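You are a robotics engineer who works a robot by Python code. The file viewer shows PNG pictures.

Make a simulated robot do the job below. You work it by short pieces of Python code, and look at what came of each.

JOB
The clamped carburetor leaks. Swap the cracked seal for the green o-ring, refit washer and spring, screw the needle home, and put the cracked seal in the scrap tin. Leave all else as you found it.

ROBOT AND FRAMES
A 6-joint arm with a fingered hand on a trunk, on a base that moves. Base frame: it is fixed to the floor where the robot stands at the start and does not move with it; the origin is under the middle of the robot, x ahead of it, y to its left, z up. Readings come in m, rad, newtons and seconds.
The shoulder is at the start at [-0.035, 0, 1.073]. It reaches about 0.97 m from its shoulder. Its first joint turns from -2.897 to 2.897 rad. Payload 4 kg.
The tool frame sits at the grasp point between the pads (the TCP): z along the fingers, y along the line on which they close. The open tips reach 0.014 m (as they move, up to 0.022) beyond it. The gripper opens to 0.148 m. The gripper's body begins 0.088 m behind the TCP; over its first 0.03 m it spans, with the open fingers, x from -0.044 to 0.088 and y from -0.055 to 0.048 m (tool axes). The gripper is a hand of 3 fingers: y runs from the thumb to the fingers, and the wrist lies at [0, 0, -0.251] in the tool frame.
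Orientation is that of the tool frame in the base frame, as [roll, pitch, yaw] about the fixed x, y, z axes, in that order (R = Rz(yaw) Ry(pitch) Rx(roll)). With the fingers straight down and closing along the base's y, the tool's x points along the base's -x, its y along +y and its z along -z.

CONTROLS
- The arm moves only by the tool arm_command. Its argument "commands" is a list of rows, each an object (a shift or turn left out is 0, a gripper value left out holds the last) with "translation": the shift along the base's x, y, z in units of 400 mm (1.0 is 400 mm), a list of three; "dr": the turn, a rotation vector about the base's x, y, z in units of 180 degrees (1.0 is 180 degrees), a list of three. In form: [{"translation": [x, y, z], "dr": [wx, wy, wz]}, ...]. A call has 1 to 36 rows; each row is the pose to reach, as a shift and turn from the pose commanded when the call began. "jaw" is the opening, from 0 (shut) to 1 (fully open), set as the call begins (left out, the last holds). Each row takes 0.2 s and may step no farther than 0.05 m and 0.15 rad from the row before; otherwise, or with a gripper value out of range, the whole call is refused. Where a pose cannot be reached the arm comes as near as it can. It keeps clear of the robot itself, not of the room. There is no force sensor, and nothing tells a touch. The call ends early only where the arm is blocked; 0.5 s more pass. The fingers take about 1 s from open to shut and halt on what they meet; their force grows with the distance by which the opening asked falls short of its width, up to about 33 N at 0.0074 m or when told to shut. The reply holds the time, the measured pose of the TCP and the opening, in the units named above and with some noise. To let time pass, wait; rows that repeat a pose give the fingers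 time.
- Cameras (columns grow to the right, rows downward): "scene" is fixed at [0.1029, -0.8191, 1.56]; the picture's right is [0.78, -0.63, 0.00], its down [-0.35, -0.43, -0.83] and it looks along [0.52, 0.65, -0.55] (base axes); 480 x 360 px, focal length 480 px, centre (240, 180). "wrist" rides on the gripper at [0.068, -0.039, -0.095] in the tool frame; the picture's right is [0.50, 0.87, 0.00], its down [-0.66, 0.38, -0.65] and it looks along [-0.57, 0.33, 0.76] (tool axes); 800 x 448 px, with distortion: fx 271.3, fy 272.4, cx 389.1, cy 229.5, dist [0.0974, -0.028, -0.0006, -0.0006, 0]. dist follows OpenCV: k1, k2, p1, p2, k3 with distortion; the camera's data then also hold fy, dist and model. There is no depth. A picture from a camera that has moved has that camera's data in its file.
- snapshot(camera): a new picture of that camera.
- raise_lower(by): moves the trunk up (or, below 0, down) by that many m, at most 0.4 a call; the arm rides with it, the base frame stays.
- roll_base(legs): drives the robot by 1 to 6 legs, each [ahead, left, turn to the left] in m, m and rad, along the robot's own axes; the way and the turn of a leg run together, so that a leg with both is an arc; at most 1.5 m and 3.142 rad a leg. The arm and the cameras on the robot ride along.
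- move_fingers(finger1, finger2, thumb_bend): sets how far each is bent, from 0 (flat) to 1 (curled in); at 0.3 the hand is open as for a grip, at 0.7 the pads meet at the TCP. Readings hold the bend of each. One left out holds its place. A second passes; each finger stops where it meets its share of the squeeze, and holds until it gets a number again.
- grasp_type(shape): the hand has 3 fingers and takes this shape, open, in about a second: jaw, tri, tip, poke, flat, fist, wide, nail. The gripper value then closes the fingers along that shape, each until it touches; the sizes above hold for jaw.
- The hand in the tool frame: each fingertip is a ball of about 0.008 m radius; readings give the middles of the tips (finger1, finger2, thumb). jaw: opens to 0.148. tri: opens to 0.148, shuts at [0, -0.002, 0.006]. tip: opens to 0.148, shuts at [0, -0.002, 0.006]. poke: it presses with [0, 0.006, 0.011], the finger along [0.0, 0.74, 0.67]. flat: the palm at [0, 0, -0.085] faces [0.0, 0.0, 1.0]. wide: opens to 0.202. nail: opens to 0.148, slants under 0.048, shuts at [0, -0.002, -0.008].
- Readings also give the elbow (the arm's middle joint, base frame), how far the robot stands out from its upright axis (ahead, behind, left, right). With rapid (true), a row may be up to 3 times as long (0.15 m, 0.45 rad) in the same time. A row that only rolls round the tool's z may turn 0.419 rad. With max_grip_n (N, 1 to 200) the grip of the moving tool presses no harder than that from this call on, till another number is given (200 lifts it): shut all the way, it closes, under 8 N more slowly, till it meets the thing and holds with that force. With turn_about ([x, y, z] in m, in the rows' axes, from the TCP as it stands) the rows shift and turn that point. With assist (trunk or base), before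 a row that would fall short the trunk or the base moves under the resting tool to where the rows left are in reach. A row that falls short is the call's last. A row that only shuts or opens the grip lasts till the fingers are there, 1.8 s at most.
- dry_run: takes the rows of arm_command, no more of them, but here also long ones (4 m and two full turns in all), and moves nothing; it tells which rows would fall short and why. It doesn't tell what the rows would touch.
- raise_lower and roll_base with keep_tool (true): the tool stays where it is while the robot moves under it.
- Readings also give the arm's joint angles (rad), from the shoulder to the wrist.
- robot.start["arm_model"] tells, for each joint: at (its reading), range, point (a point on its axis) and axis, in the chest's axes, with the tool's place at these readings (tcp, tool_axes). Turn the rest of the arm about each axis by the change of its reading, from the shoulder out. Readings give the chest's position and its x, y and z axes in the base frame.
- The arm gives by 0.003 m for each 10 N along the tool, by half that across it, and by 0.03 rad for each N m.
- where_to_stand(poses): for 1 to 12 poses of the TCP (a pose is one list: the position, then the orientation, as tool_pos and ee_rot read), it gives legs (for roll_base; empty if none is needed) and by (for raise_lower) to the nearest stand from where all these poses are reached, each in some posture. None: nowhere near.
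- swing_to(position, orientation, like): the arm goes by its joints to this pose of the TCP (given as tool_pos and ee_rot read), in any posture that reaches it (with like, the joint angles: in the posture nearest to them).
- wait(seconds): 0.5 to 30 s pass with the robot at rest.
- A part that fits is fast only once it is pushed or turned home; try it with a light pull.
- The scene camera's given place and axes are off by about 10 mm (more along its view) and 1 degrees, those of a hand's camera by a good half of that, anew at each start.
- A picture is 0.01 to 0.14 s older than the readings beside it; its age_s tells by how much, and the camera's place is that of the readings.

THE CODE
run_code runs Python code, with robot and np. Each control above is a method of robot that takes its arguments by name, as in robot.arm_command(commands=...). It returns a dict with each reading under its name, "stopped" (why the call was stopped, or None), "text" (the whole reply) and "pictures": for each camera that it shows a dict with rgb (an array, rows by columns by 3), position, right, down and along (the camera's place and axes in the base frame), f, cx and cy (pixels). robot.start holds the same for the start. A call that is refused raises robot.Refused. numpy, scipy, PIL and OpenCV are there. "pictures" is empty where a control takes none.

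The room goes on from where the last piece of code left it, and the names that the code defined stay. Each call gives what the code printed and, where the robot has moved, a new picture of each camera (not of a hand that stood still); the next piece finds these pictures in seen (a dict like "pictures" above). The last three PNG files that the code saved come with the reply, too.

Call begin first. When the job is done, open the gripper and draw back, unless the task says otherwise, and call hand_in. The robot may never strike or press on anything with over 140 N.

Request:
begin()

```text
The code runs in /workdir/runs/start0.
t: 0.0
tool_pos: [0.2493, -0.2396, 1.0702]
ee_rot: [3.141, -0.001, 3.141]
grip_width: 0.1477
shape: jaw
bend: [0.3, 0.3, 0.3]
fingertips: [[0.0704, 0.0415, 0.0058], [-0.071, 0.0409, 0.0064], [0.0002, -0.0821, 0.0057]]
joint angles: [0.789, -0.099, 0.0, 2.025, 0.134, 1.101, -2.412]
elbow: [0.031, 0.0023, 1.446]
trunk travel left (down, up): [-0.225, 0.092]
robot x, y, heading: [0.0019, 0.0007, -0.0]
stands out: [0.332, 0.302, 0.357, 0.33]
chest position: [-0.0641, -0.0007, 1.0778]
chest axes: [[0.9857, 0.0, -0.1686], [0.0, 1.0, 0.0], [0.1686, 0.0, 0.9857]]
at 0 s; pictures: scene, wrist
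```

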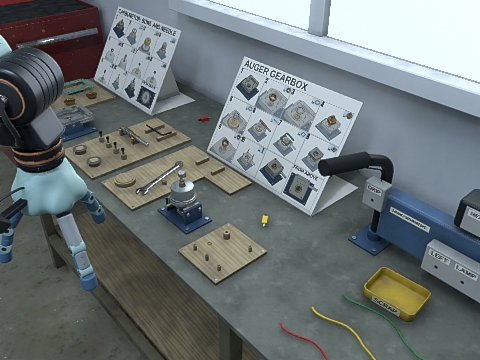

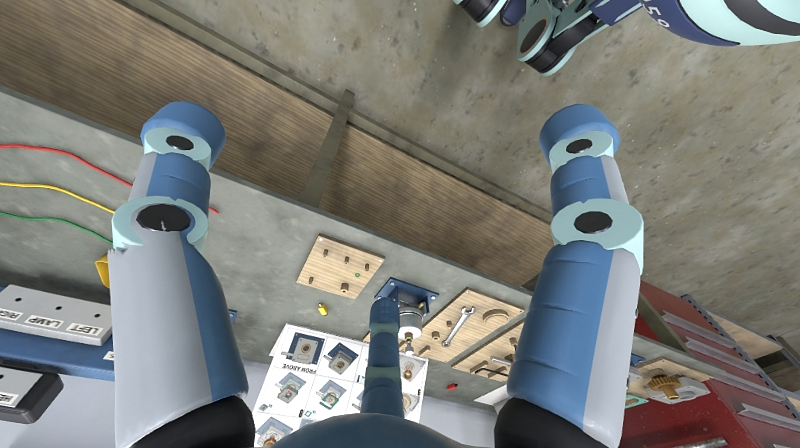

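```python
import json, cv2
from PIL import Image
s=robot.start
for k,v in s.items():
    if k not in('pictures','text'): print(k, v)
for n,p in s['pictures'].items():
    print(n,{k:v for k,v in p.items() if k!='rgb'})
im=Image.fromarray(s['pictures']['scene']['rgb']).resize((1440,1080),Image.LANCZOS); im.save('a.png')
im=Image.fromarray(s['pictures']['wrist']['rgb']).resize((1600,896),Image.LANCZOS); im.save('b.png')
```

```text
stopped None
t 0.0
tool_pos [0.2493, -0.2396, 1.0702]
ee_rot [3.141, -0.001, 3.141]
grip_width 0.1477
shape jaw
bend [0.3, 0.3, 0.3]
fingertips [[0.0704, 0.0415, 0.0058], [-0.071, 0.0409, 0.0064], [0.0002, -0.0821, 0.0057]]
joint angles [0.789, -0.099, 0.0, 2.025, 0.134, 1.101, -2.412]
elbow [0.031, 0.0023, 1.446]
trunk travel left (down, up) [-0.225, 0.092]
robot x, y, heading [0.0019, 0.0007, -0.0]
stands out [0.332, 0.302, 0.357, 0.33]
chest position [-0.0641, -0.0007, 1.0778]
chest axes [[0.9857, 0.0, -0.1686], [0.0, 1.0, 0.0], [0.1686, 0.0, 0.9857]]
arm_model {'at': [0.78802, -0.10018, 0.0, 2.02458, 0.13439, 1.10078, -2.41274], 'range': [[-2.86234, 2.86234], [-1.46608, 2.05949], [0.0, 0.0], [0.03491, 2.56563], [-2.86234, 2.86234], [-2.00713, 2.00713], [-3.00197, 3.00197]], 'point': [[0.03, 0.0, -0.1675], [0.03, 0.0, 0.0], [0.0221, 0.008, 0.1118], [0.0303, -0.0003, 0.3763], [0.1127, -0.0831, 0.3737], [0.2682, -0.2395, 0.2923], [0.28, -0.2395, 0.2233]], 'axis': [[0.0, 0.0, -1.0], [0.709, 0.7052, 0.0], [0.0, 0.0, 0.0], [0.709, 0.7052, 0.0], [0.6616, -0.6651, -0.3463], [0.7353, 0.666, 0.1258], [0.1685, 0.0, -0.9857]], 'slides': [False, False, False, False, False, False, False], 'tcp': [0.3104, -0.2394, 0.0452], 'tool_axes': [[-0.9857, 0.0001, -0.1685], [0.0001, 1.0, 0.0], [0.1685, 0.0, -0.9857]]}
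scene {'position': array([ 0.1029, -0.8191,  1.56  ]), 'right': array([ 0.7789, -0.6272,  0.    ]), 'down': array([-0.3464, -0.4302, -0.8337]), 'along': array([ 0.5228,  0.6493, -0.5523]), 'f': 479.8, 'cx': 240.0, 'cy': 180.0, 'age_s': 0.046}
wrist {'position': array([ 0.1832, -0.278 ,  1.1652]), 'right': array([-4.996e-01,  8.663e-01, -2.000e-04]), 'down': array([0.6553, 0.378 , 0.6539]), 'along': array([ 0.5665,  0.3267, -0.7566]), 'f': 271.3, 'cx': 389.1, 'cy': 229.5, 'fy': 272.4, 'dist': array([ 0.0974, -0.028 , -0.0006, -0.0006,  0.    ]), 'model': 'radial', 'age_s': 0.051}
at 0 s; pictures: a.png, b.png
```

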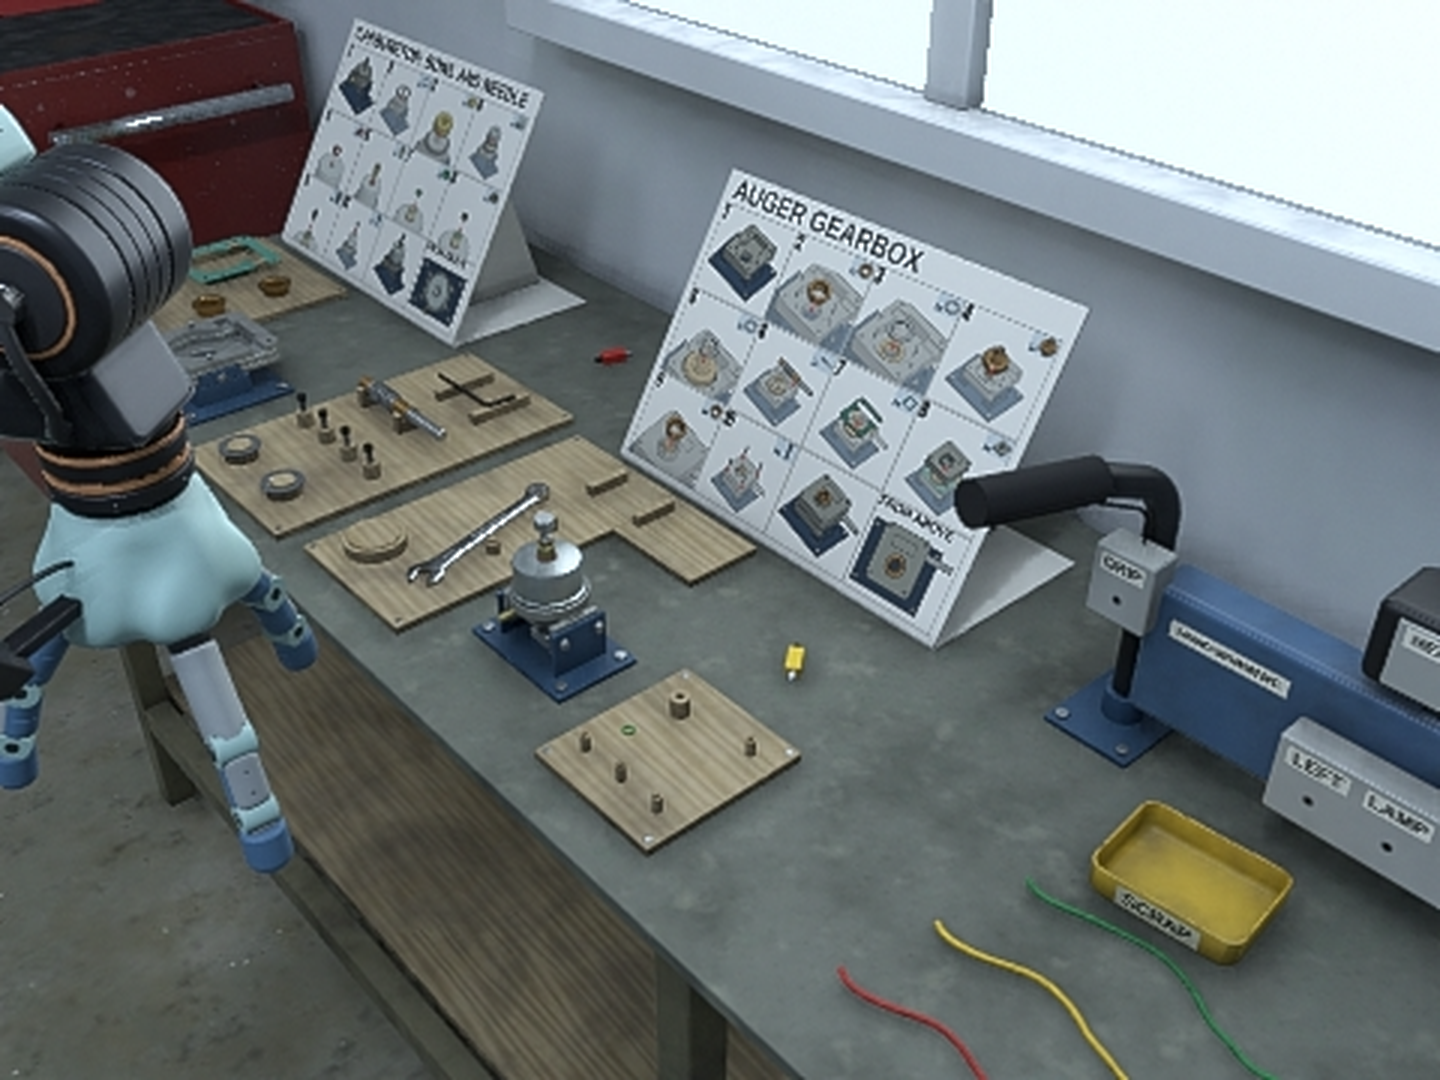

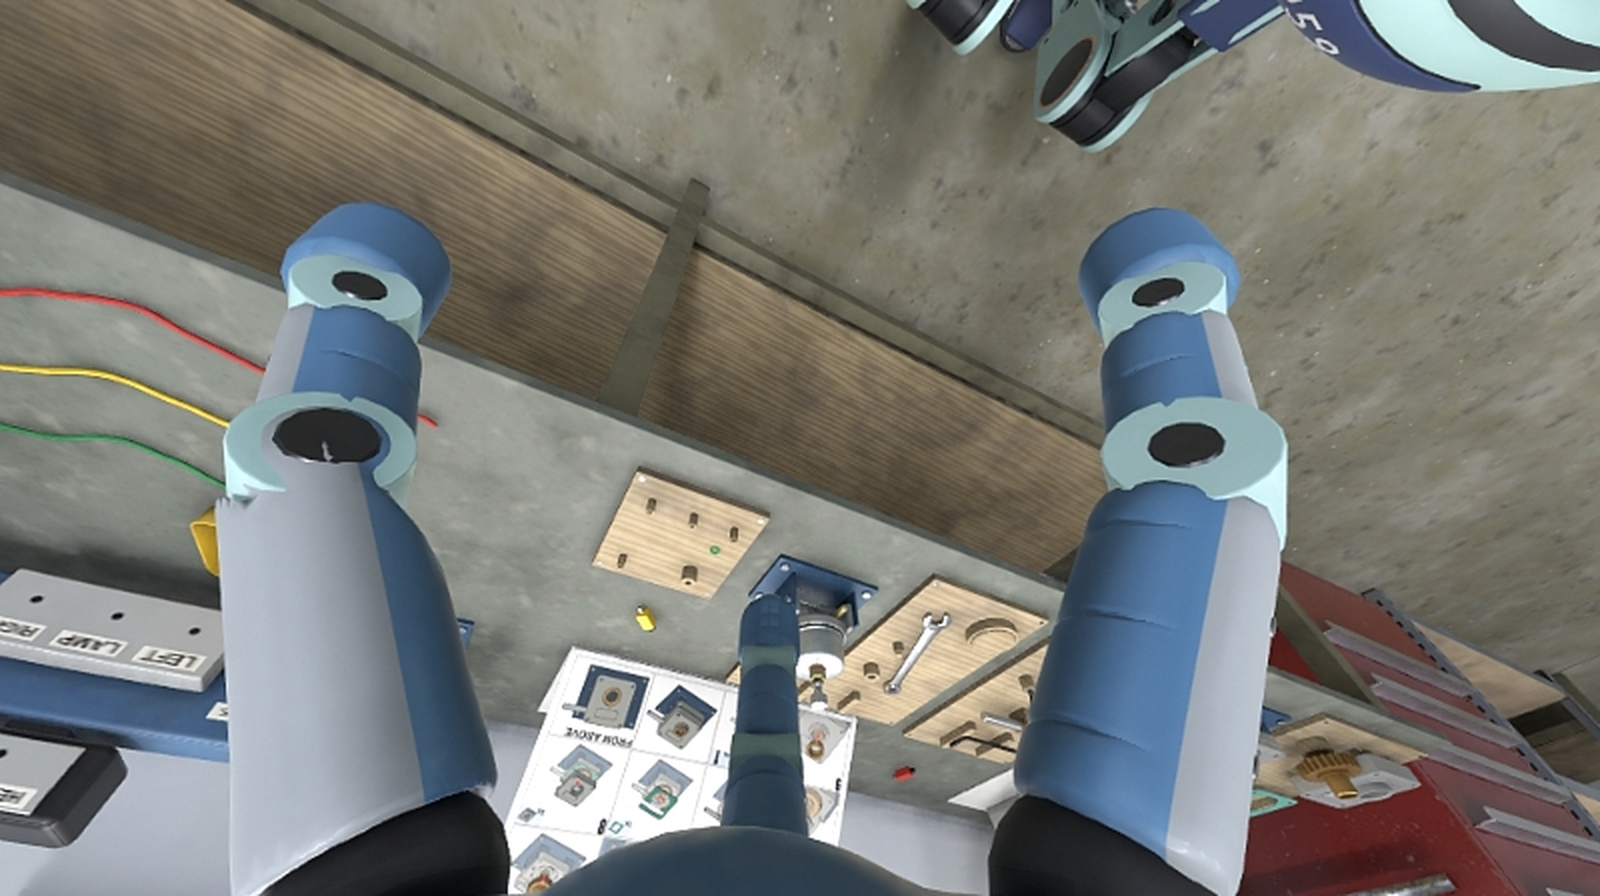

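```python
from scipy.spatial.transform import Rotation as Rot
def ray(p,u,v):
    if 'dist' in p and p.get('dist') is not None:
        K=np.array([[p['f'],0,p['cx']],[0,p.get('fy',p['f']),p['cy']],[0,0,1.]])
        x,y=cv2.undistortPointsIter(np.array([[[u,v]]],float),K,np.array(p['dist'],float),None,None,(3,50,1e-9))[0,0]
    else:
        x,y=(u-p['cx'])/p['f'],(v-p['cy'])/p['f']
    d=np.array(p['along'])+x*np.array(p['right'])+y*np.array(p['down'])
    return np.array(p['position'],float),d/np.linalg.norm(d)
def proj(p,X):
    d=np.array(X,float)-p['position']
    x,y,z=d@p['right'],d@p['down'],d@p['along']
    x/=z;y/=z
    if 'dist' in p and p.get('dist') is not None:
        k1,k2,p1,p2,k3=p['dist'];r2=x*x+y*y
        g=1+k1*r2+k2*r2*r2+k3*r2**3
        x,y=x*g+2*p1*x*y+p2*(r2+2*x*x),y*g+p1*(r2+2*y*y)+2*p2*x*y
    return np.array([p['f']*x+p['cx'],p.get('fy',p['f'])*y+p['cy']])
def tri(obs):
    A=np.zeros((3,3));b=np.zeros(3);rs=[]
    for p,u,v in obs:
        o,d=ray(p,u,v);M=np.eye(3)-np.outer(d,d);A+=M;b+=M@o;rs.append((o,M))
    X=np.linalg.solve(A,b)
    return X,[round(float(np.linalg.norm(M@(X-o))),4) for o,M in rs]
def onz(p,u,v,z):
    o,d=ray(p,u,v);return o+d*(z-o[2])/d[2]
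np.set_printoptions(precision=4,suppress=True)
S0=s['pictures']['scene'];W0=s['pictures']['wrist']
pairs={'oring':((628,730),(714,550)),'b1':((648,853),(640,467)),'b2':((537,753),(770,517)),'b3':((686,671),(712,598)),'b4':((800,755),(593,565)),'needle':((545,520),(820,705)),'yellow':((794,660),(645,617)),'red':((613,356),(904,773)),'redwire':((840,968),(437,424))}
for k,(a,b) in pairs.items():
    print(k,tri([(S0,a[0]/3,a[1]/3),(W0,b[0]/2,b[1]/2)]))
```

```text
oring (array([ 0.571 , -0.125 ,  0.8281]), [0.0042, 0.0042])
b1 (array([ 0.5163, -0.2238,  0.8138]), [0.0021, 0.0021])
b2 (array([ 0.5038, -0.1013,  0.8273]), [0.0033, 0.0033])
b3 (array([ 0.6572, -0.0865,  0.8173]), [0.005, 0.005])
b4 (array([ 0.6663, -0.2162,  0.8143]), [0.0031, 0.0031])
needle (array([0.5938, 0.0069, 0.9389]), [0.0085, 0.0085])
yellow (array([ 0.7334, -0.1333,  0.8157]), [0.0081, 0.0081])
red (array([0.944 , 0.4111, 0.8136]), [0.0141, 0.0141])
redwire (array([ 0.5579, -0.3784,  0.8068]), [0.0012, 0.0012])
at 0 s; pictures: none, as the robot has not moved
```

```python
for k,(u,v) in {'p1':(283,240),'p2':(455,345),'a1':(622,452),'a2':(935,648),'tin':(1190,890),'edge1':(300,600),'edge2':(800,1080),'carbbase1':(473,630),'cb2':(560,700),'cb3':(636,660)}.items():
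    print(k,onz(S0,u/3,v/3,0.81))
print(robot.start['text'][:3000])
```

```text
p1 [0.8132 1.0223 0.81  ]
p2 [0.8307 0.5859 0.81  ]
a1 [0.8374 0.2555 0.81  ]
a2 [ 0.8508 -0.1807  0.81  ]
tin [ 0.7912 -0.4815  0.81  ]
edge1 [0.462  0.2213 0.81  ]
edge2 [ 0.481  -0.4263  0.81  ]
carbbase1 [0.5589 0.0868 0.81  ]
cb2 [ 0.5654 -0.0386  0.81  ]
cb3 [ 0.6438 -0.035   0.81  ]
t: 0.0
tool_pos: [0.2493, -0.2396, 1.0702]
ee_rot: [3.141, -0.001, 3.141]
grip_width: 0.1477
shape: jaw
bend: [0.3, 0.3, 0.3]
fingertips: [[0.0704, 0.0415, 0.0058], [-0.071, 0.0409, 0.0064], [0.0002, -0.0821, 0.0057]]
joint angles: [0.789, -0.099, 0.0, 2.025, 0.134, 1.101, -2.412]
elbow: [0.031, 0.0023, 1.446]
trunk travel left (down, up): [-0.225, 0.092]
robot x, y, heading: [0.0019, 0.0007, -0.0]
stands out: [0.332, 0.302, 0.357, 0.33]
chest position: [-0.0641, -0.0007, 1.0778]
chest axes: [[0.9857, 0.0, -0.1686], [0.0, 1.0, 0.0], [0.1686, 0.0, 0.9857]]
at 0 s; pictures: none, as the robot has not moved
```

```python
class St: pass
st=St()
st.p=np.array(s['tool_pos']); st.R=Rot.from_euler('xyz',s['ee_rot']); st.last=s
def Rdown(yaw_deg=0,pitch_deg=0):
    # fingers down; yaw 0 = as at start; pitch>0 tips the fingers forward (+x) 
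    return Rot.from_euler('y',-pitch_deg,degrees=True)*Rot.from_euler('z',yaw_deg,degrees=True)*Rot.from_matrix(np.diag([-1,1,-1.]))
def show(r):
    print('t',r['t'],'pos',r['tool_pos'],'rot',r['ee_rot'],'w',r['grip_width'],'stop',r['stopped'],'q',r['joint angles'])
def sync(r):
    st.p=np.array(r['tool_pos']); st.R=Rot.from_euler('xyz',r['ee_rot']); st.last=r
def rows_for(p,R,step=0.04,astep=0.12,n=None):
    d=np.array(p)-st.p; rv=(R*st.R.inv()).as_rotvec()
    if n is None: n=max(1,int(np.ceil(max(np.linalg.norm(d)/step,np.linalg.norm(rv)/astep))))
    return [{'translation':list(map(float,d*(i/n)/0.4)),'dr':list(map(float,rv*(i/n)/np.pi))} for i in range(1,n+1)]
def go(p=None,R=None,step=0.04,astep=0.12,quiet=False,**kw):
    p=st.p.copy() if p is None else np.array(p,float); R=st.R if R is None else R
    d=p-st.p; rv=(R*st.R.inv()).as_rotvec()
    n=max(1,int(np.ceil(max(np.linalg.norm(d)/step,np.linalg.norm(rv)/astep))))
    k=int(np.ceil(n/36)); p0=st.p.copy();R0=st.R
    for j in range(1,k+1):
        pj=p0+d*j/k; Rj=Rot.from_rotvec(rv*j/k)*R0
        r=robot.arm_command(commands=rows_for(pj,Rj,n=int(np.ceil(n/k))),**kw)
        st.p=pj;st.R=Rj;st.last=r
        if r['stopped']:
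            print('STOPPED',r['stopped']); print(r['text']); sync(r); break
    if not quiet: show(r)
    return r
def dry(p,R):
    d=np.array(p)-st.p; rv=(R*st.R.inv()).as_rotvec()
    r=robot.dry_run(commands=[{'translation':list(map(float,d/0.4)),'dr':list(map(float,rv/np.pi))}])
    print(r['text'])
def eul(R): return list(map(float,R.as_euler('xyz')))
R=Rdown(-30,25)
print(R.apply([-0.57,0.33,0.76]), R.apply([0.068,-0.039,-0.095]))
r=robot.where_to_stand(poses=[[0.72,0.8,1.03]+eul(R),[0.72,0.7,1.03]+eul(R),[0.72,0.9,1.03]+eul(R)])
print(r['text'])
r=robot.where_to_stand(poses=[[0.59,0.0,0.95]+eul(Rdown(a)) for a in (-90,-30,0,60)]+[[0.57,-0.125,0.83]+eul(Rdown(a)) for a in (-90,-30,0,60)]+[[0.79,-0.48,0.86]+eul(Rdown(-30))])
print(r['text'])
```

```text
[ 0.9181  0.0008 -0.4104] [-0.1112  0.0002  0.053 ]
legs: [[0.375, 0.45, 0.0]]
by: 0.0
legs: [[0.225, -0.3, 0.0]]
by: 0.0
at 0 s; pictures: scene, wrist
```

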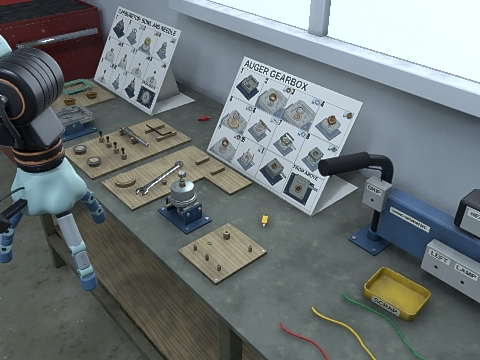

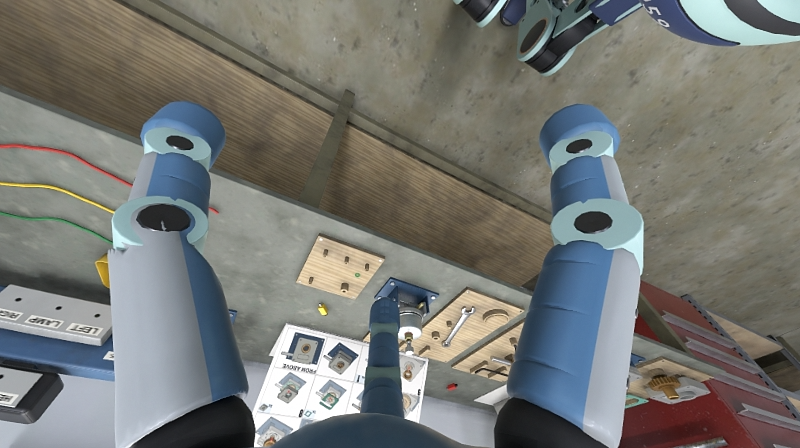

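```python
dry([0.14,-0.33,1.10],Rdown(-30))
r=go([0.14,-0.33,1.10],Rdown(-30))
print(r['text'])
```

```text
every row is in reach
fingertips at the last pose, as now bent (base frame): [[0.099, -0.259, 1.094], [0.222, -0.33, 1.094], [0.099, -0.401, 1.094]]
t 1.5 pos [0.1411, -0.3294, 1.1002] rot [3.137, 0.004, 2.618] w 0.1477 stop None q [1.21, -0.066, 0.0, 1.957, 0.178, 1.197, -2.32]
t: 1.5
tool_pos: [0.1411, -0.3294, 1.1002]
ee_rot: [3.137, 0.004, 2.618]
grip_width: 0.1477
shape: jaw
bend: [0.3, 0.3, 0.3]
fingertips: [[0.0704, 0.0415, 0.0058], [-0.071, 0.0409, 0.0064], [0.0002, -0.0821, 0.0057]]
joint angles: [1.21, -0.066, 0.0, 1.957, 0.178, 1.197, -2.32]
elbow: [0.0338, -0.0081, 1.4455]
joints allow a turn about the tool's z of: [5.236, -0.698]
trunk travel left (down, up): [-0.225, 0.092]
robot x, y, heading: [0.0019, 0.0007, -0.0]
stands out: [0.26, 0.302, 0.357, 0.413]
chest position: [-0.0641, -0.0008, 1.0778]
chest axes: [[0.9857, 0.0001, -0.1686], [0.0, 1.0, 0.0001], [0.1686, -0.0001, 0.9857]]
at 2 s; pictures: scene, wrist
```

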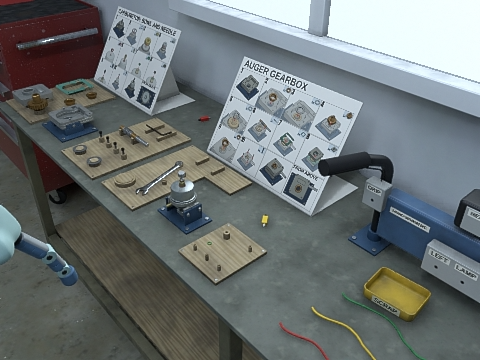

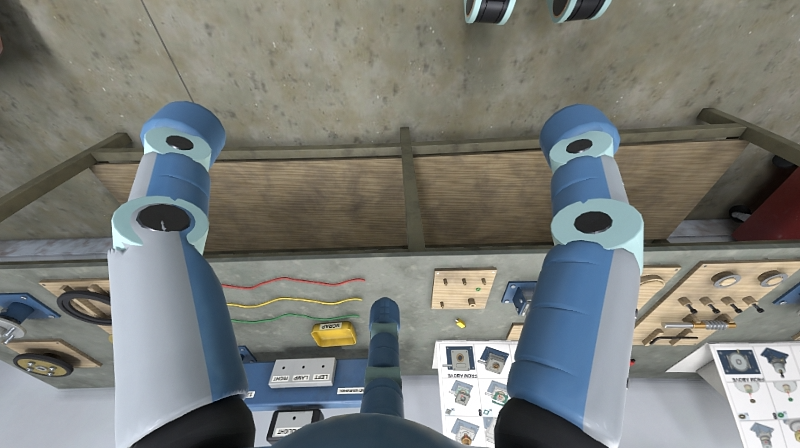

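```python
r=robot.roll_base(legs=[[0.0,0.62,0.0],[0.13,0,0]]); sync(r); print(r['text'])
r=robot.grasp_type(shape='wide'); 
dry([0.62,0.8,1.08],Rdown(-30,25))
```

```text
t: 8.6
tool_pos: [0.2705, 0.2895, 1.1]
ee_rot: [3.139, 0.003, 2.624]
grip_width: 0.1477
shape: jaw
bend: [0.3, 0.3, 0.3]
fingertips: [[0.0704, 0.0415, 0.0058], [-0.071, 0.0409, 0.0064], [0.0002, -0.0821, 0.0057]]
joint angles: [1.208, -0.068, 0.0, 1.957, 0.175, 1.196, -2.318]
elbow: [0.1621, 0.6089, 1.4453]
trunk travel left (down, up): [-0.225, 0.092]
robot x, y, heading: [0.1278, 0.6178, 0.006]
stands out: [0.26, 0.302, 0.357, 0.413]
chest position: [0.0653, 0.6197, 1.0779]
chest axes: [[0.9856, 0.0031, -0.1693], [-0.0031, 1.0, 0.0], [0.1693, 0.0005, 0.9856]]
would fall short: row 1 (row 1: the arm would meet the robot's body; short by 0.494 m and 0.349 rad; another posture of the arm reaches the last pose; with assist the robot looks for a place from which the rows are in reach)
fingertips at the last pose, as now bent (base frame): [[0.566, 0.895, 1.068], [0.714, 0.8, 1.137], [0.565, 0.706, 1.07]]
at 9 s; pictures: scene, wrist
```

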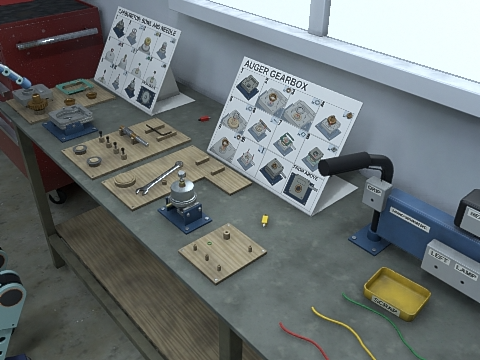

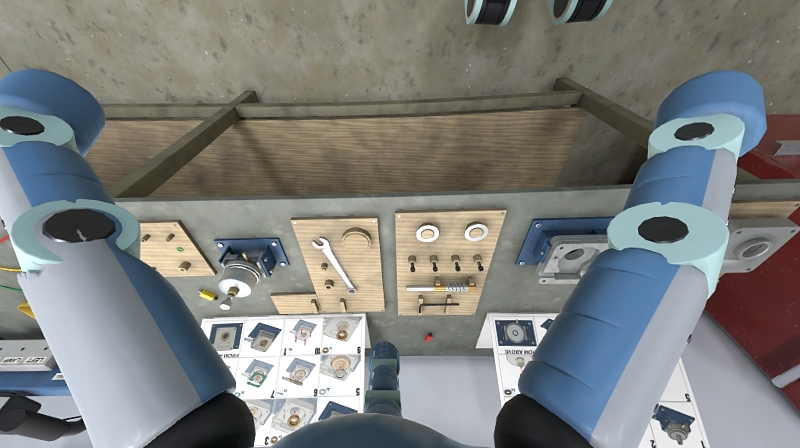

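```python
sync(robot.grasp_type(shape='flat'))
dry([0.55,0.35,1.12],Rdown(-30,25))
r=go([0.55,0.35,1.12],Rdown(-30,25))
dry([0.64,0.8,1.08],Rdown(-30,25))
```

```text
every row is in reach
fingertips at the last pose, as now bent (base frame): [[0.551, 0.37, 1.105], [0.575, 0.35, 1.116], [0.56, 0.375, 1.133]]
t 12.5 pos [0.5511, 0.351, 1.119] rot [2.917, 0.37, 2.575] w 0.0001 stop None q [0.733, 0.052, 0.0, 1.749, 0.489, 0.927, -1.991]
every row is in reach
fingertips at the last pose, as now bent (base frame): [[0.642, 0.817, 1.065], [0.662, 0.8, 1.074], [0.651, 0.83, 1.098]]
at 12 s; pictures: scene, wrist
```

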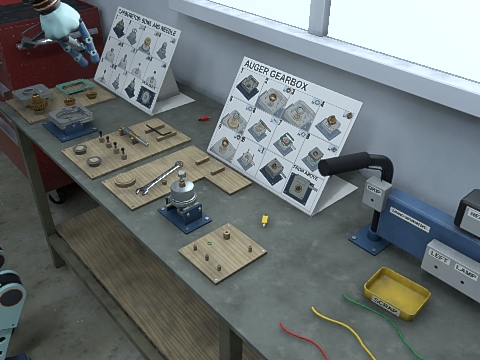

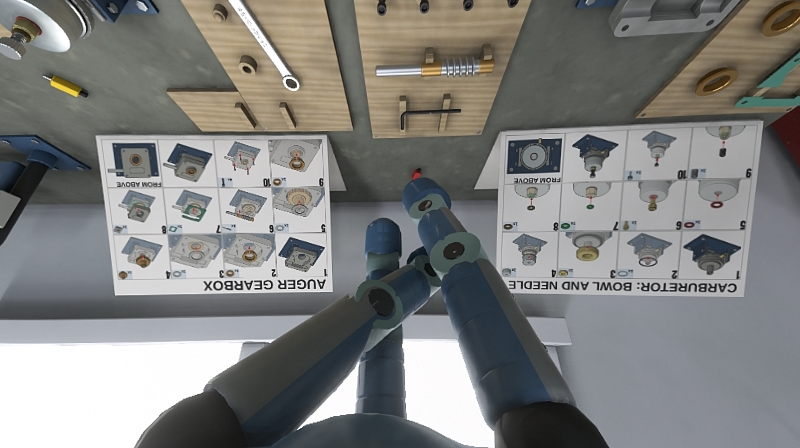

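```python
W=seen['wrist']
for a,b in [((283,240),(762,121)),((455,345),(500,131)),((357,19),(745,297))]:
    print(tri([(S0,a[0]/3,a[1]/3),(W,*b)]))
sync(robot.grasp_type(shape='wide'))
r=go([0.66,0.78,1.05],Rdown(-30,30))
def wsave(name,p=None,scale=2,box=None,rot=False):
    p=p or robot.snapshot(camera='wrist')['pictures']['wrist']
    im=Image.fromarray(p['rgb'])
    if box: im=im.crop(box)
    im=im.resize((int(im.width*scale),int(im.height*scale)),Image.BICUBIC)
    if rot: im=im.rotate(180)
    im.save(name); return p
p=wsave('a.png',rot=True)
```

```text
(array([0.7487, 0.8589, 0.8746]), [0.0025, 0.0025])
(array([0.8014, 0.535 , 0.8339]), [0.0043, 0.0043])
(array([0.9434, 0.9617, 1.083 ]), [0.0138, 0.0138])
t 16.4 pos [0.6611, 0.7797, 1.0522] rot [2.86, 0.443, 2.559] w 0.2009 stop None q [-0.374, 0.164, 0.0, 1.794, -0.442, 0.572, -0.375]
at 16 s; pictures: scene, wrist, a.png
```

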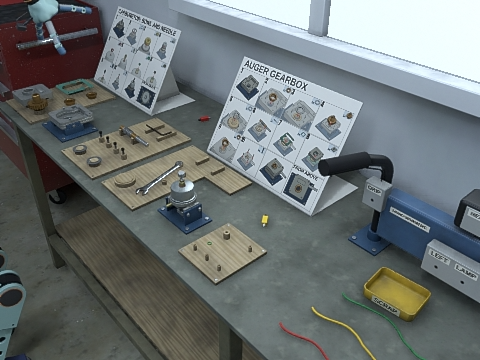

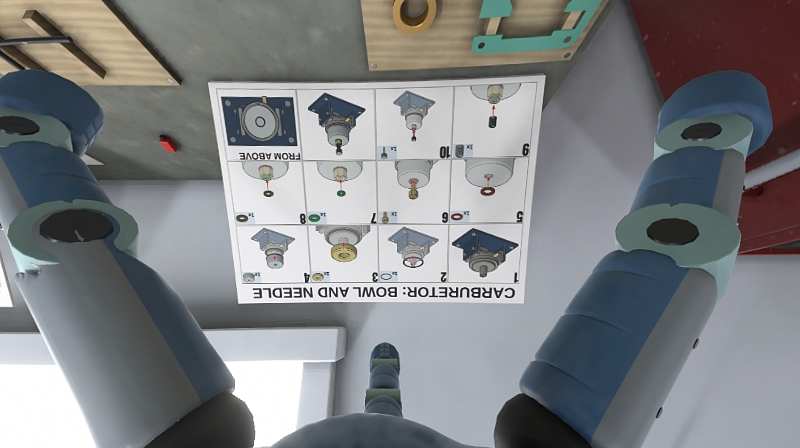

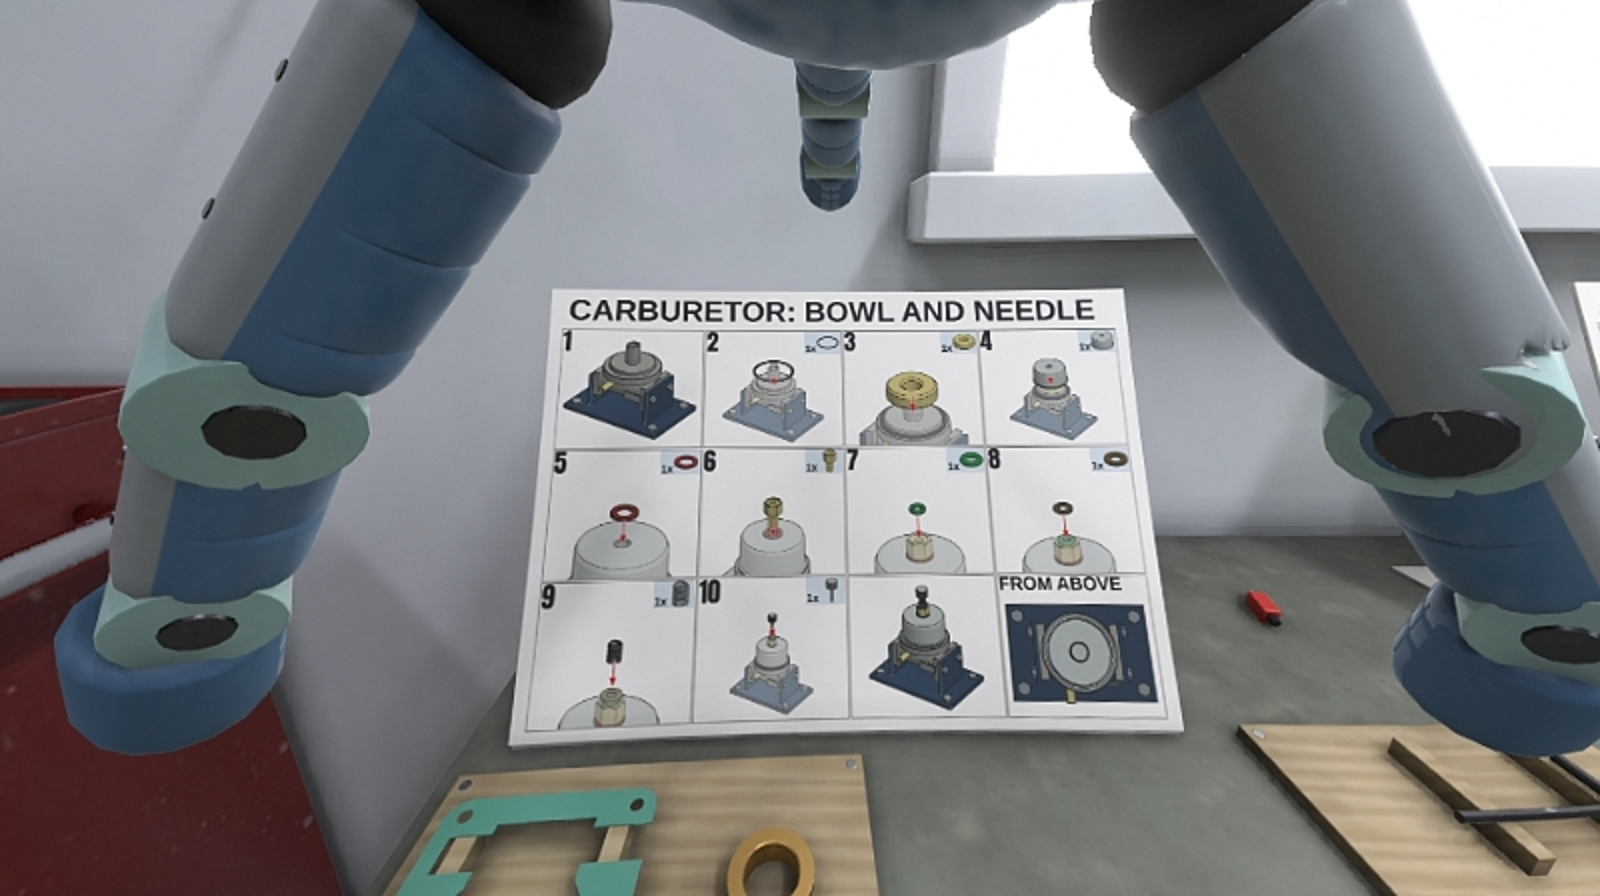

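```python
for a,b in [((762,121),(545,75)),((500,131),(208,82)),((745,297),(524,303))]:
    print(tri([(W,*a),(p,*b)]))
r=go([0.755,0.78,0.97],Rdown(-30,28))
p=wsave('a.png',scale=3,box=(130,20,660,330),rot=True)
```

```text
(array([0.8126, 0.9697, 0.8059]), [0.0018, 0.0018])
(array([0.8289, 0.5509, 0.8003]), [0.0009, 0.0009])
(array([0.9627, 0.976 , 1.065 ]), [0.0022, 0.0022])
t 17.7 pos [0.7554, 0.781, 0.9707] rot [2.887, 0.417, 2.57] w 0.2009 stop None q [-0.298, 0.487, 0.0, 1.497, -0.353, 0.552, -0.506]
at 18 s; pictures: scene, wrist, a.png
```

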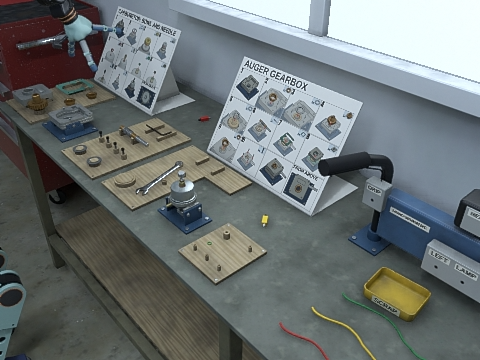

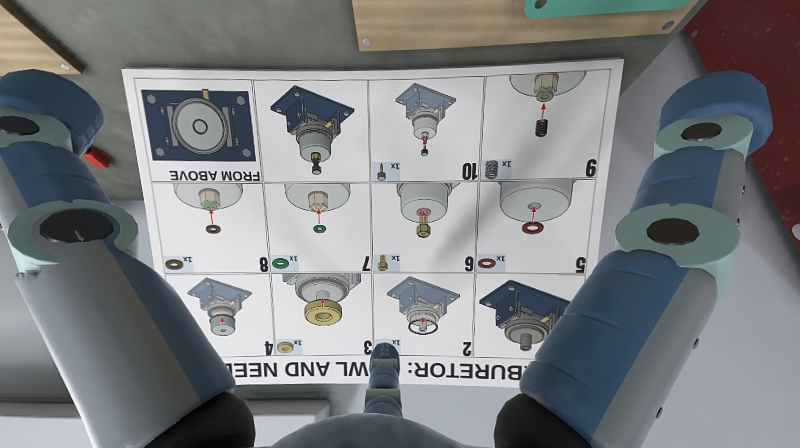

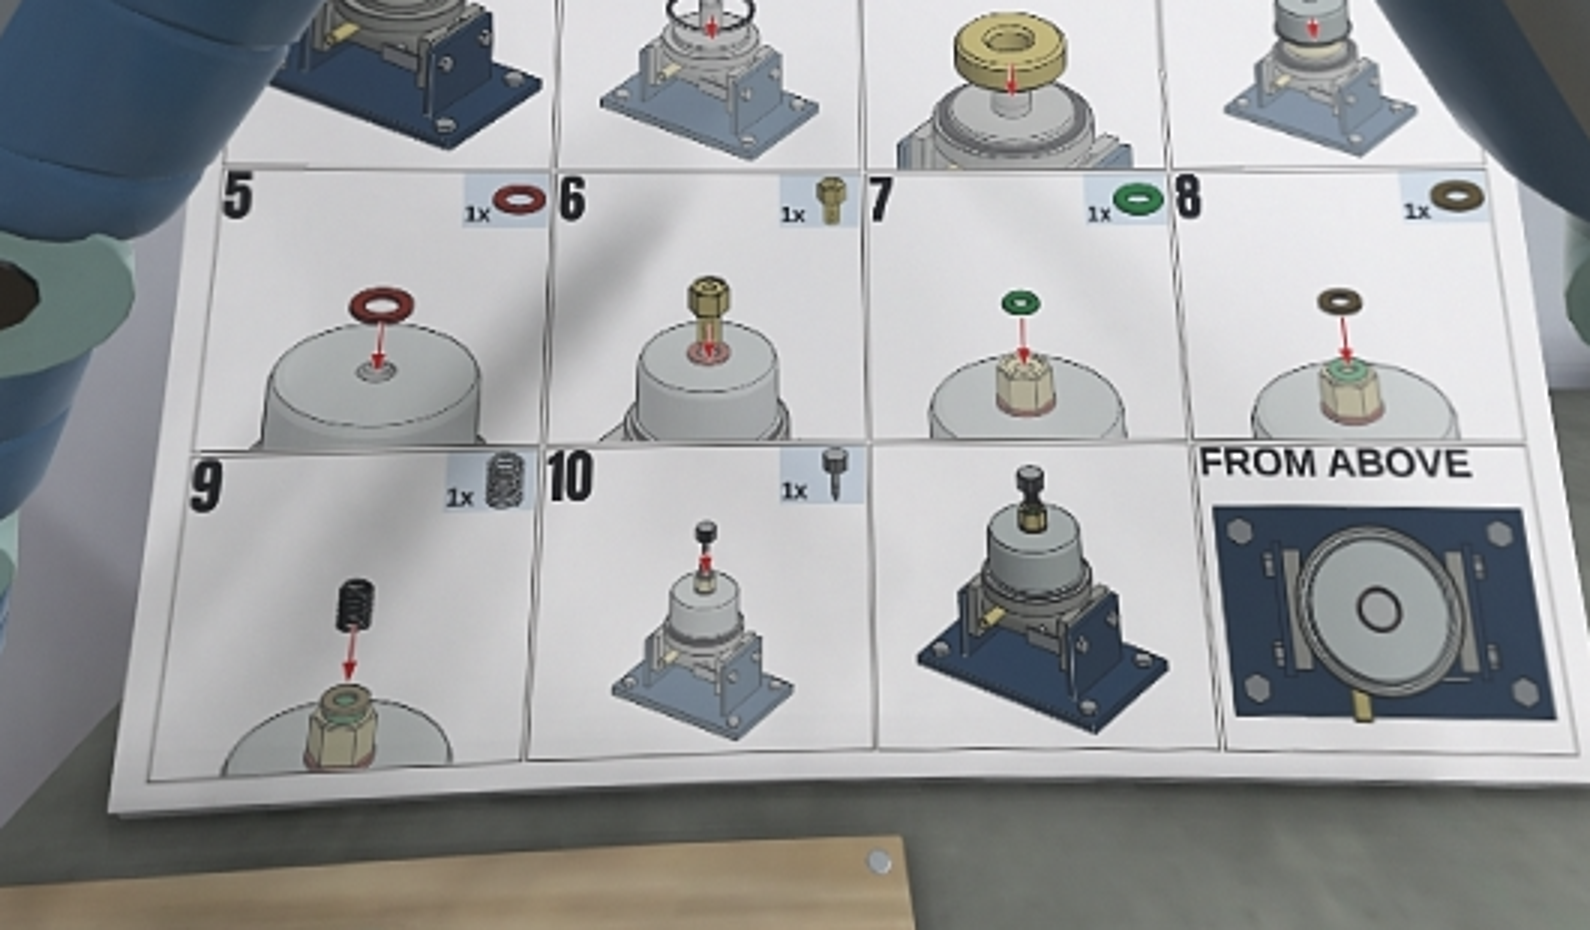

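```python
r=go([0.60,0.74,1.12],Rdown(-30,15))
r=go([0.56,0.55,1.14],Rdown(-30,0))
r=robot.roll_base(legs=[[0.0,-0.70,-0.006]]); sync(r); print(r['text'])
```

```text
t 19.3 pos [0.6008, 0.7392, 1.1213] rot [3.003, 0.228, 2.608] w 0.2009 stop None q [-0.297, 0.047, 0.0, 1.667, -0.145, 1.014, -0.702]
t 20.7 pos [0.5606, 0.5506, 1.1422] rot [3.142, -0.004, 2.62] w 0.2009 stop None q [0.176, 0.072, 0.0, 1.541, 0.033, 1.365, -1.225]
t: 27.0
tool_pos: [0.5573, -0.1484, 1.1424]
ee_rot: [-3.139, -0.002, 2.61]
grip_width: 0.2009
shape: wide
bend: [0.05, 0.04, 0.0]
fingertips: [[0.0961, 0.0538, -0.0119], [-0.0961, 0.0551, -0.0119], [0.0003, -0.1092, -0.0131]]
joint angles: [0.173, 0.072, 0.0, 1.541, 0.03, 1.365, -1.222]
elbow: [0.2172, -0.0877, 1.4246]
trunk travel left (down, up): [-0.225, 0.092]
robot x, y, heading: [0.1291, -0.0743, -0.004]
stands out: [0.553, 0.302, 0.357, 0.26]
chest position: [0.0629, -0.0743, 1.0777]
chest axes: [[0.9857, -0.0061, -0.1686], [0.0062, 1.0, 0.0], [0.1686, -0.001, 0.9857]]
at 27 s; pictures: scene, wrist
```

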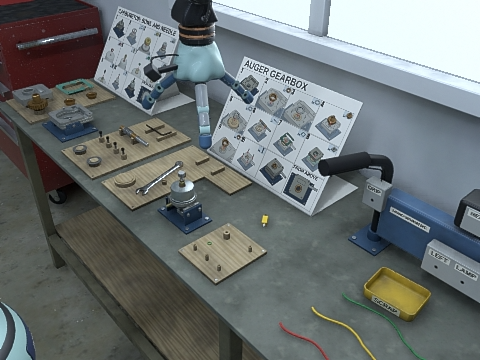

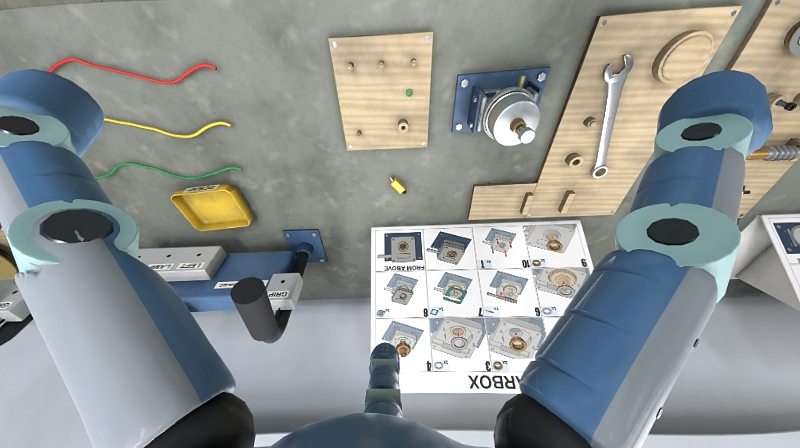

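```python
Wa=seen['wrist']
print(tri([(W,10,45),(Wa,527,135)]))
print(tri([(S0,545/3,520/3),(Wa,527,135)]))
dry([0.59,0.005,1.01],Rdown(-30))
r=go([0.59,0.005,1.01],Rdown(-30))
print(r['text'])
pA=wsave('a.png',scale=4,box=(270,60,510,280),rot=True)
```

```text
(array([0.6104, 0.0129, 0.9188]), [0.0002, 0.0002])
(array([ 0.5902, -0.0049,  0.9575]), [0.0048, 0.0048])
every row is in reach
fingertips at the last pose, as now bent (base frame): [[0.535, 0.101, 1.022], [0.701, 0.005, 1.022], [0.536, -0.089, 1.022]]
t 28.6 pos [0.5896, 0.0045, 1.0092] rot [-3.14, -0.001, 2.617] w 0.2009 stop None q [-0.178, 0.25, 0.0, 1.679, -0.035, 1.049, -0.86]
t: 28.6
tool_pos: [0.5896, 0.0045, 1.0092]
ee_rot: [-3.14, -0.001, 2.617]
grip_width: 0.2009
shape: wide
bend: [0.05, 0.04, 0.0]
fingertips: [[0.0961, 0.0538, -0.0119], [-0.0961, 0.0551, -0.0119], [0.0003, -0.1092, -0.0131]]
joint angles: [-0.178, 0.25, 0.0, 1.679, -0.035, 1.049, -0.86]
elbow: [0.2787, -0.0527, 1.3997]
joints allow a turn about the tool's z of: [3.84, -2.094]
trunk travel left (down, up): [-0.225, 0.092]
robot x, y, heading: [0.1292, -0.0741, -0.004]
stands out: [0.584, 0.302, 0.357, 0.26]
chest position: [0.0629, -0.0742, 1.0777]
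chest axes: [[0.9857, -0.0061, -0.1686], [0.0062, 1.0, 0.0], [0.1685, -0.0011, 0.9857]]
at 29 s; pictures: scene, wrist, a.png
```

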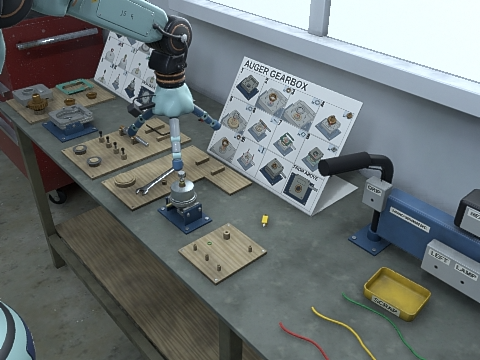

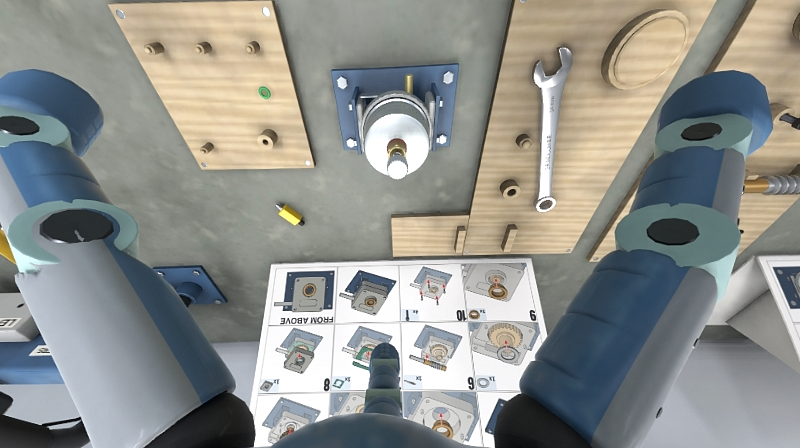

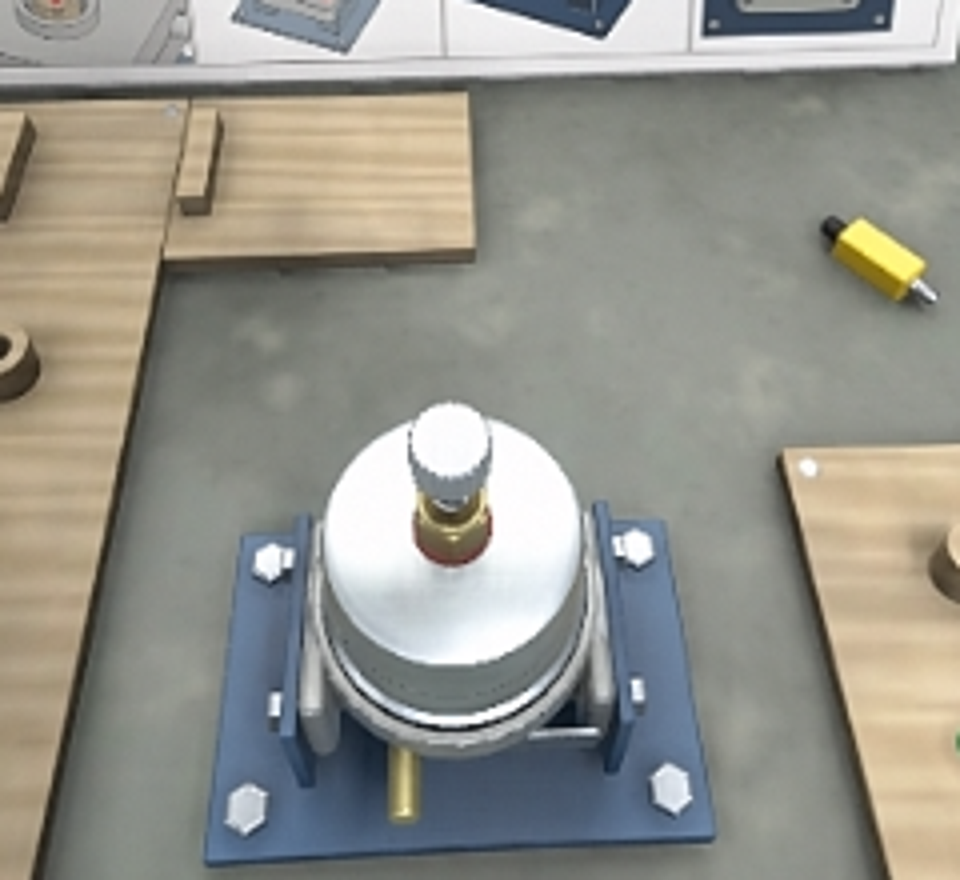

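```python
rs=[robot.snapshot(camera='wrist') for i in range(8)]
print(rs[0].keys())
for r in rs:
    q=r['pictures']['wrist']; print(r.get('t'),r.get('tool_pos'),r.get('ee_rot'),q['position'],q['along'],q['right'])
print(rs[0]['text'])
```

```text
dict_keys(['stopped', 'text', 'taken', 'pictures'])
None None None [0.513  0.0061 1.1043] [ 0.6519 -0.0005 -0.7583] [ 0.0003  1.     -0.0004]
None None None [0.513  0.0061 1.1043] [ 0.6519 -0.0005 -0.7583] [ 0.0003  1.     -0.0004]
None None None [0.513  0.0061 1.1043] [ 0.6519 -0.0005 -0.7583] [ 0.0003  1.     -0.0004]
None None None [0.513  0.0061 1.1043] [ 0.6519 -0.0005 -0.7583] [ 0.0003  1.     -0.0004]
None None None [0.513  0.0061 1.1043] [ 0.6519 -0.0005 -0.7583] [ 0.0003  1.     -0.0004]
None None None [0.513  0.0061 1.1043] [ 0.6519 -0.0005 -0.7583] [ 0.0003  1.     -0.0004]
None None None [0.513  0.0061 1.1043] [ 0.6519 -0.0005 -0.7583] [ 0.0003  1.     -0.0004]
None None None [0.513  0.0061 1.1043] [ 0.6519 -0.0005 -0.7583] [ 0.0003  1.     -0.0004]
taken
at 29 s; pictures: none, as the robot has not moved
```

```python
for i in range(5):
    r=robot.wait(seconds=0.5); q=robot.snapshot(camera='wrist')['pictures']['wrist']
    Rm=Rot.from_euler('xyz',r['ee_rot'])
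    print(r['tool_pos'],r['ee_rot'],q['position'],q['along'],q['right'], Rm.inv().apply(q['position']-r['tool_pos']),Rm.inv().apply(q['along']),Rm.inv().apply(q['right']))
print(st.p, eul(st.R))
```

```text
[0.5896, 0.0042, 1.0096] [3.14, -0.002, 2.617] [0.5138 0.0055 1.1038] [ 0.6512  0.0019 -0.7589] [-0.0006  1.      0.0019] [ 0.0664 -0.0367 -0.0941] [-0.5642  0.3266  0.7583] [0.5014 0.8652 0.0005]
[0.5897, 0.0042, 1.0097] [3.14, -0.002, 2.617] [0.5138 0.0055 1.1039] [ 0.6513  0.002  -0.7589] [-0.0006  1.      0.002 ] [ 0.0665 -0.0367 -0.0941] [-0.5642  0.3267  0.7583] [0.5014 0.8652 0.0004]
[0.5897, 0.0042, 1.0097] [3.14, -0.002, 2.617] [0.5138 0.0055 1.1039] [ 0.6512  0.002  -0.7589] [-0.0006  1.      0.002 ] [ 0.0665 -0.0367 -0.0941] [-0.5641  0.3267  0.7583] [0.5014 0.8652 0.0004]
[0.5897, 0.0042, 1.0097] [3.14, -0.002, 2.617] [0.5138 0.0055 1.1039] [ 0.6512  0.002  -0.7589] [-0.0006  1.      0.002 ] [ 0.0665 -0.0367 -0.0941] [-0.5641  0.3267  0.7583] [0.5014 0.8652 0.0004]
[0.5897, 0.0042, 1.0097] [3.14, -0.002, 2.617] [0.5138 0.0055 1.1039] [ 0.6512  0.002  -0.7589] [-0.0006  1.      0.002 ] [ 0.0665 -0.0367 -0.0941] [-0.5641  0.3267  0.7583] [0.5014 0.8652 0.0004]
[0.59  0.005 1.01 ] [-3.141592653589793, 0.0, 2.617993877991495]
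at 31 s; pictures: scene, wrist
```

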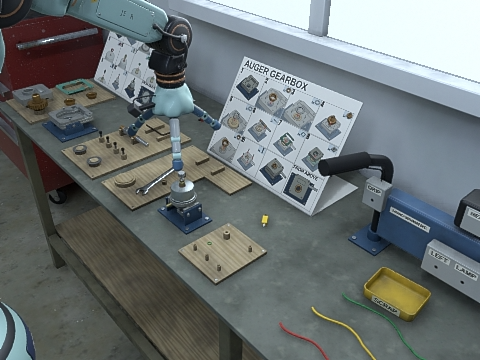

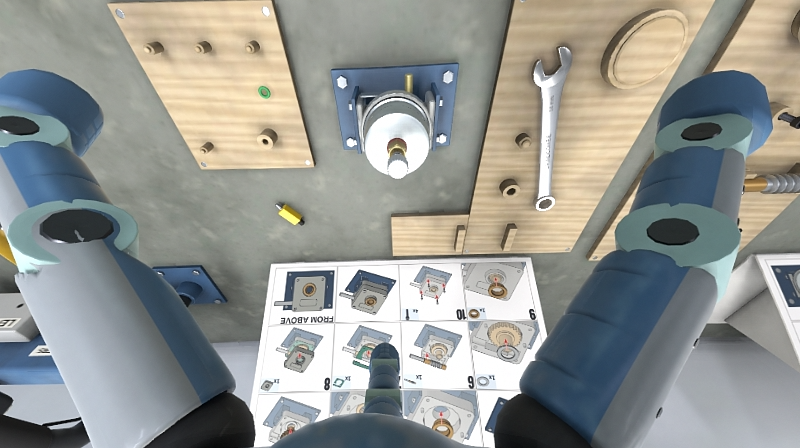

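```python
views=[]
def grab(tag=None,wait=0.5,store=True):
    r=robot.wait(seconds=wait) if wait else st.last
    q=robot.snapshot(camera='wrist')['pictures']['wrist']
    v=dict(q); v['tp']=np.array(r['tool_pos']); v['tR']=Rot.from_euler('xyz',r['ee_rot']); v['cp']=st.p.copy(); v['cR']=st.R; v['tag']=tag; v['q']=r['joint angles']; v['shape']=r['shape']; v['tips']=np.array(r['fingertips']); v['w']=r['grip_width']
    st.last=r
    if store: views.append(v)
    return v
for yaw,z in [(-30,1.01),(-30,0.985),(0,0.985),(30,0.985),(60,0.985),(80,1.02),(20,1.02),(-60,1.0),(-90,0.985),(-120,0.985),(-150,0.985),(-180,0.985),(-210,0.985)]:
    r=go([0.60,0.008,z],Rdown(yaw),quiet=True)
    v=grab('carb')
    print(yaw,v['tp'],v['tR'].inv().apply(v['position']-v['tp']),v['tR'].inv().apply(v['along']),np.round((v['tR']*st.R.inv()).as_rotvec(),4),v['q'][-1])
ims=[cv2.resize(v['rgb'][60:260,290:490],None,fx=2,fy=2,interpolation=cv2.INTER_CUBIC) for v in views[1:13]]
Image.fromarray(np.vstack([np.hstack(ims[i*4:i*4+4]) for i in range(3)])).save('a.png')
```

```text
-30 [0.5999 0.009  1.0086] [ 0.0675 -0.04   -0.0947] [-0.5659  0.3282  0.7563] [ 0.0024  0.0009 -0.001 ] -0.86
-30 [0.6004 0.0094 0.9845] [ 0.0659 -0.0406 -0.0937] [-0.5671  0.3278  0.7557] [ 0.0024  0.0009 -0.001 ] -0.859
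0 [0.6005 0.0094 0.9846] [ 0.0676 -0.0397 -0.0944] [-0.5672  0.3278  0.7556] [0.0006 0.001  0.0016] -1.382
30 [0.6006 0.0093 0.9846] [ 0.0682 -0.0396 -0.0931] [-0.5682  0.3237  0.7565] [0.003 0.004 0.003] -1.908
60 [0.6006 0.0093 0.9847] [ 0.0669 -0.0397 -0.0957] [-0.5651  0.3282  0.7569] [-0.0008  0.0046 -0.0056] -2.424
80 [0.5996 0.0091 1.0189] [ 0.0674 -0.0398 -0.0952] [-0.5654  0.3287  0.7565] [-0.0017  0.0019 -0.0017] -2.775
20 [0.5996 0.0089 1.019 ] [ 0.0672 -0.0401 -0.0955] [-0.5674  0.3262  0.7562] [ 0.0012  0.0015 -0.0005] -1.73
-60 [0.5998 0.0084 0.9984] [ 0.0662 -0.0382 -0.097 ] [-0.5666  0.3281  0.7558] [-0.0014  0.0045  0.0046] -0.337
-90 [0.5998 0.0093 0.9841] [ 0.0669 -0.0378 -0.095 ] [-0.5671  0.328   0.7555] [ 0.005  -0.0016 -0.0018] 0.187
-120 [0.5999 0.0093 0.9842] [ 0.0677 -0.0371 -0.0955] [-0.5679  0.3254  0.756 ] [ 0.002  -0.0005 -0.0002] 0.714
-150 [0.5993 0.0097 0.9844] [ 0.0688 -0.0377 -0.0949] [-0.5675  0.3259  0.7561] [ 0.0024 -0.0009  0.0034] 1.236
-180 [0.5994 0.0096 0.9844] [ 0.0689 -0.0378 -0.0952] [-0.5683  0.3261  0.7554] [ 0.0006 -0.001  -0.003 ] 1.765
-210 [0.5996 0.0096 0.9845] [ 0.069  -0.0403 -0.0953] [-0.5664  0.3297  0.7553] [ 0.0035 -0.0032 -0.0044] 2.286
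at 55 s; pictures: scene, wrist, a.png
```

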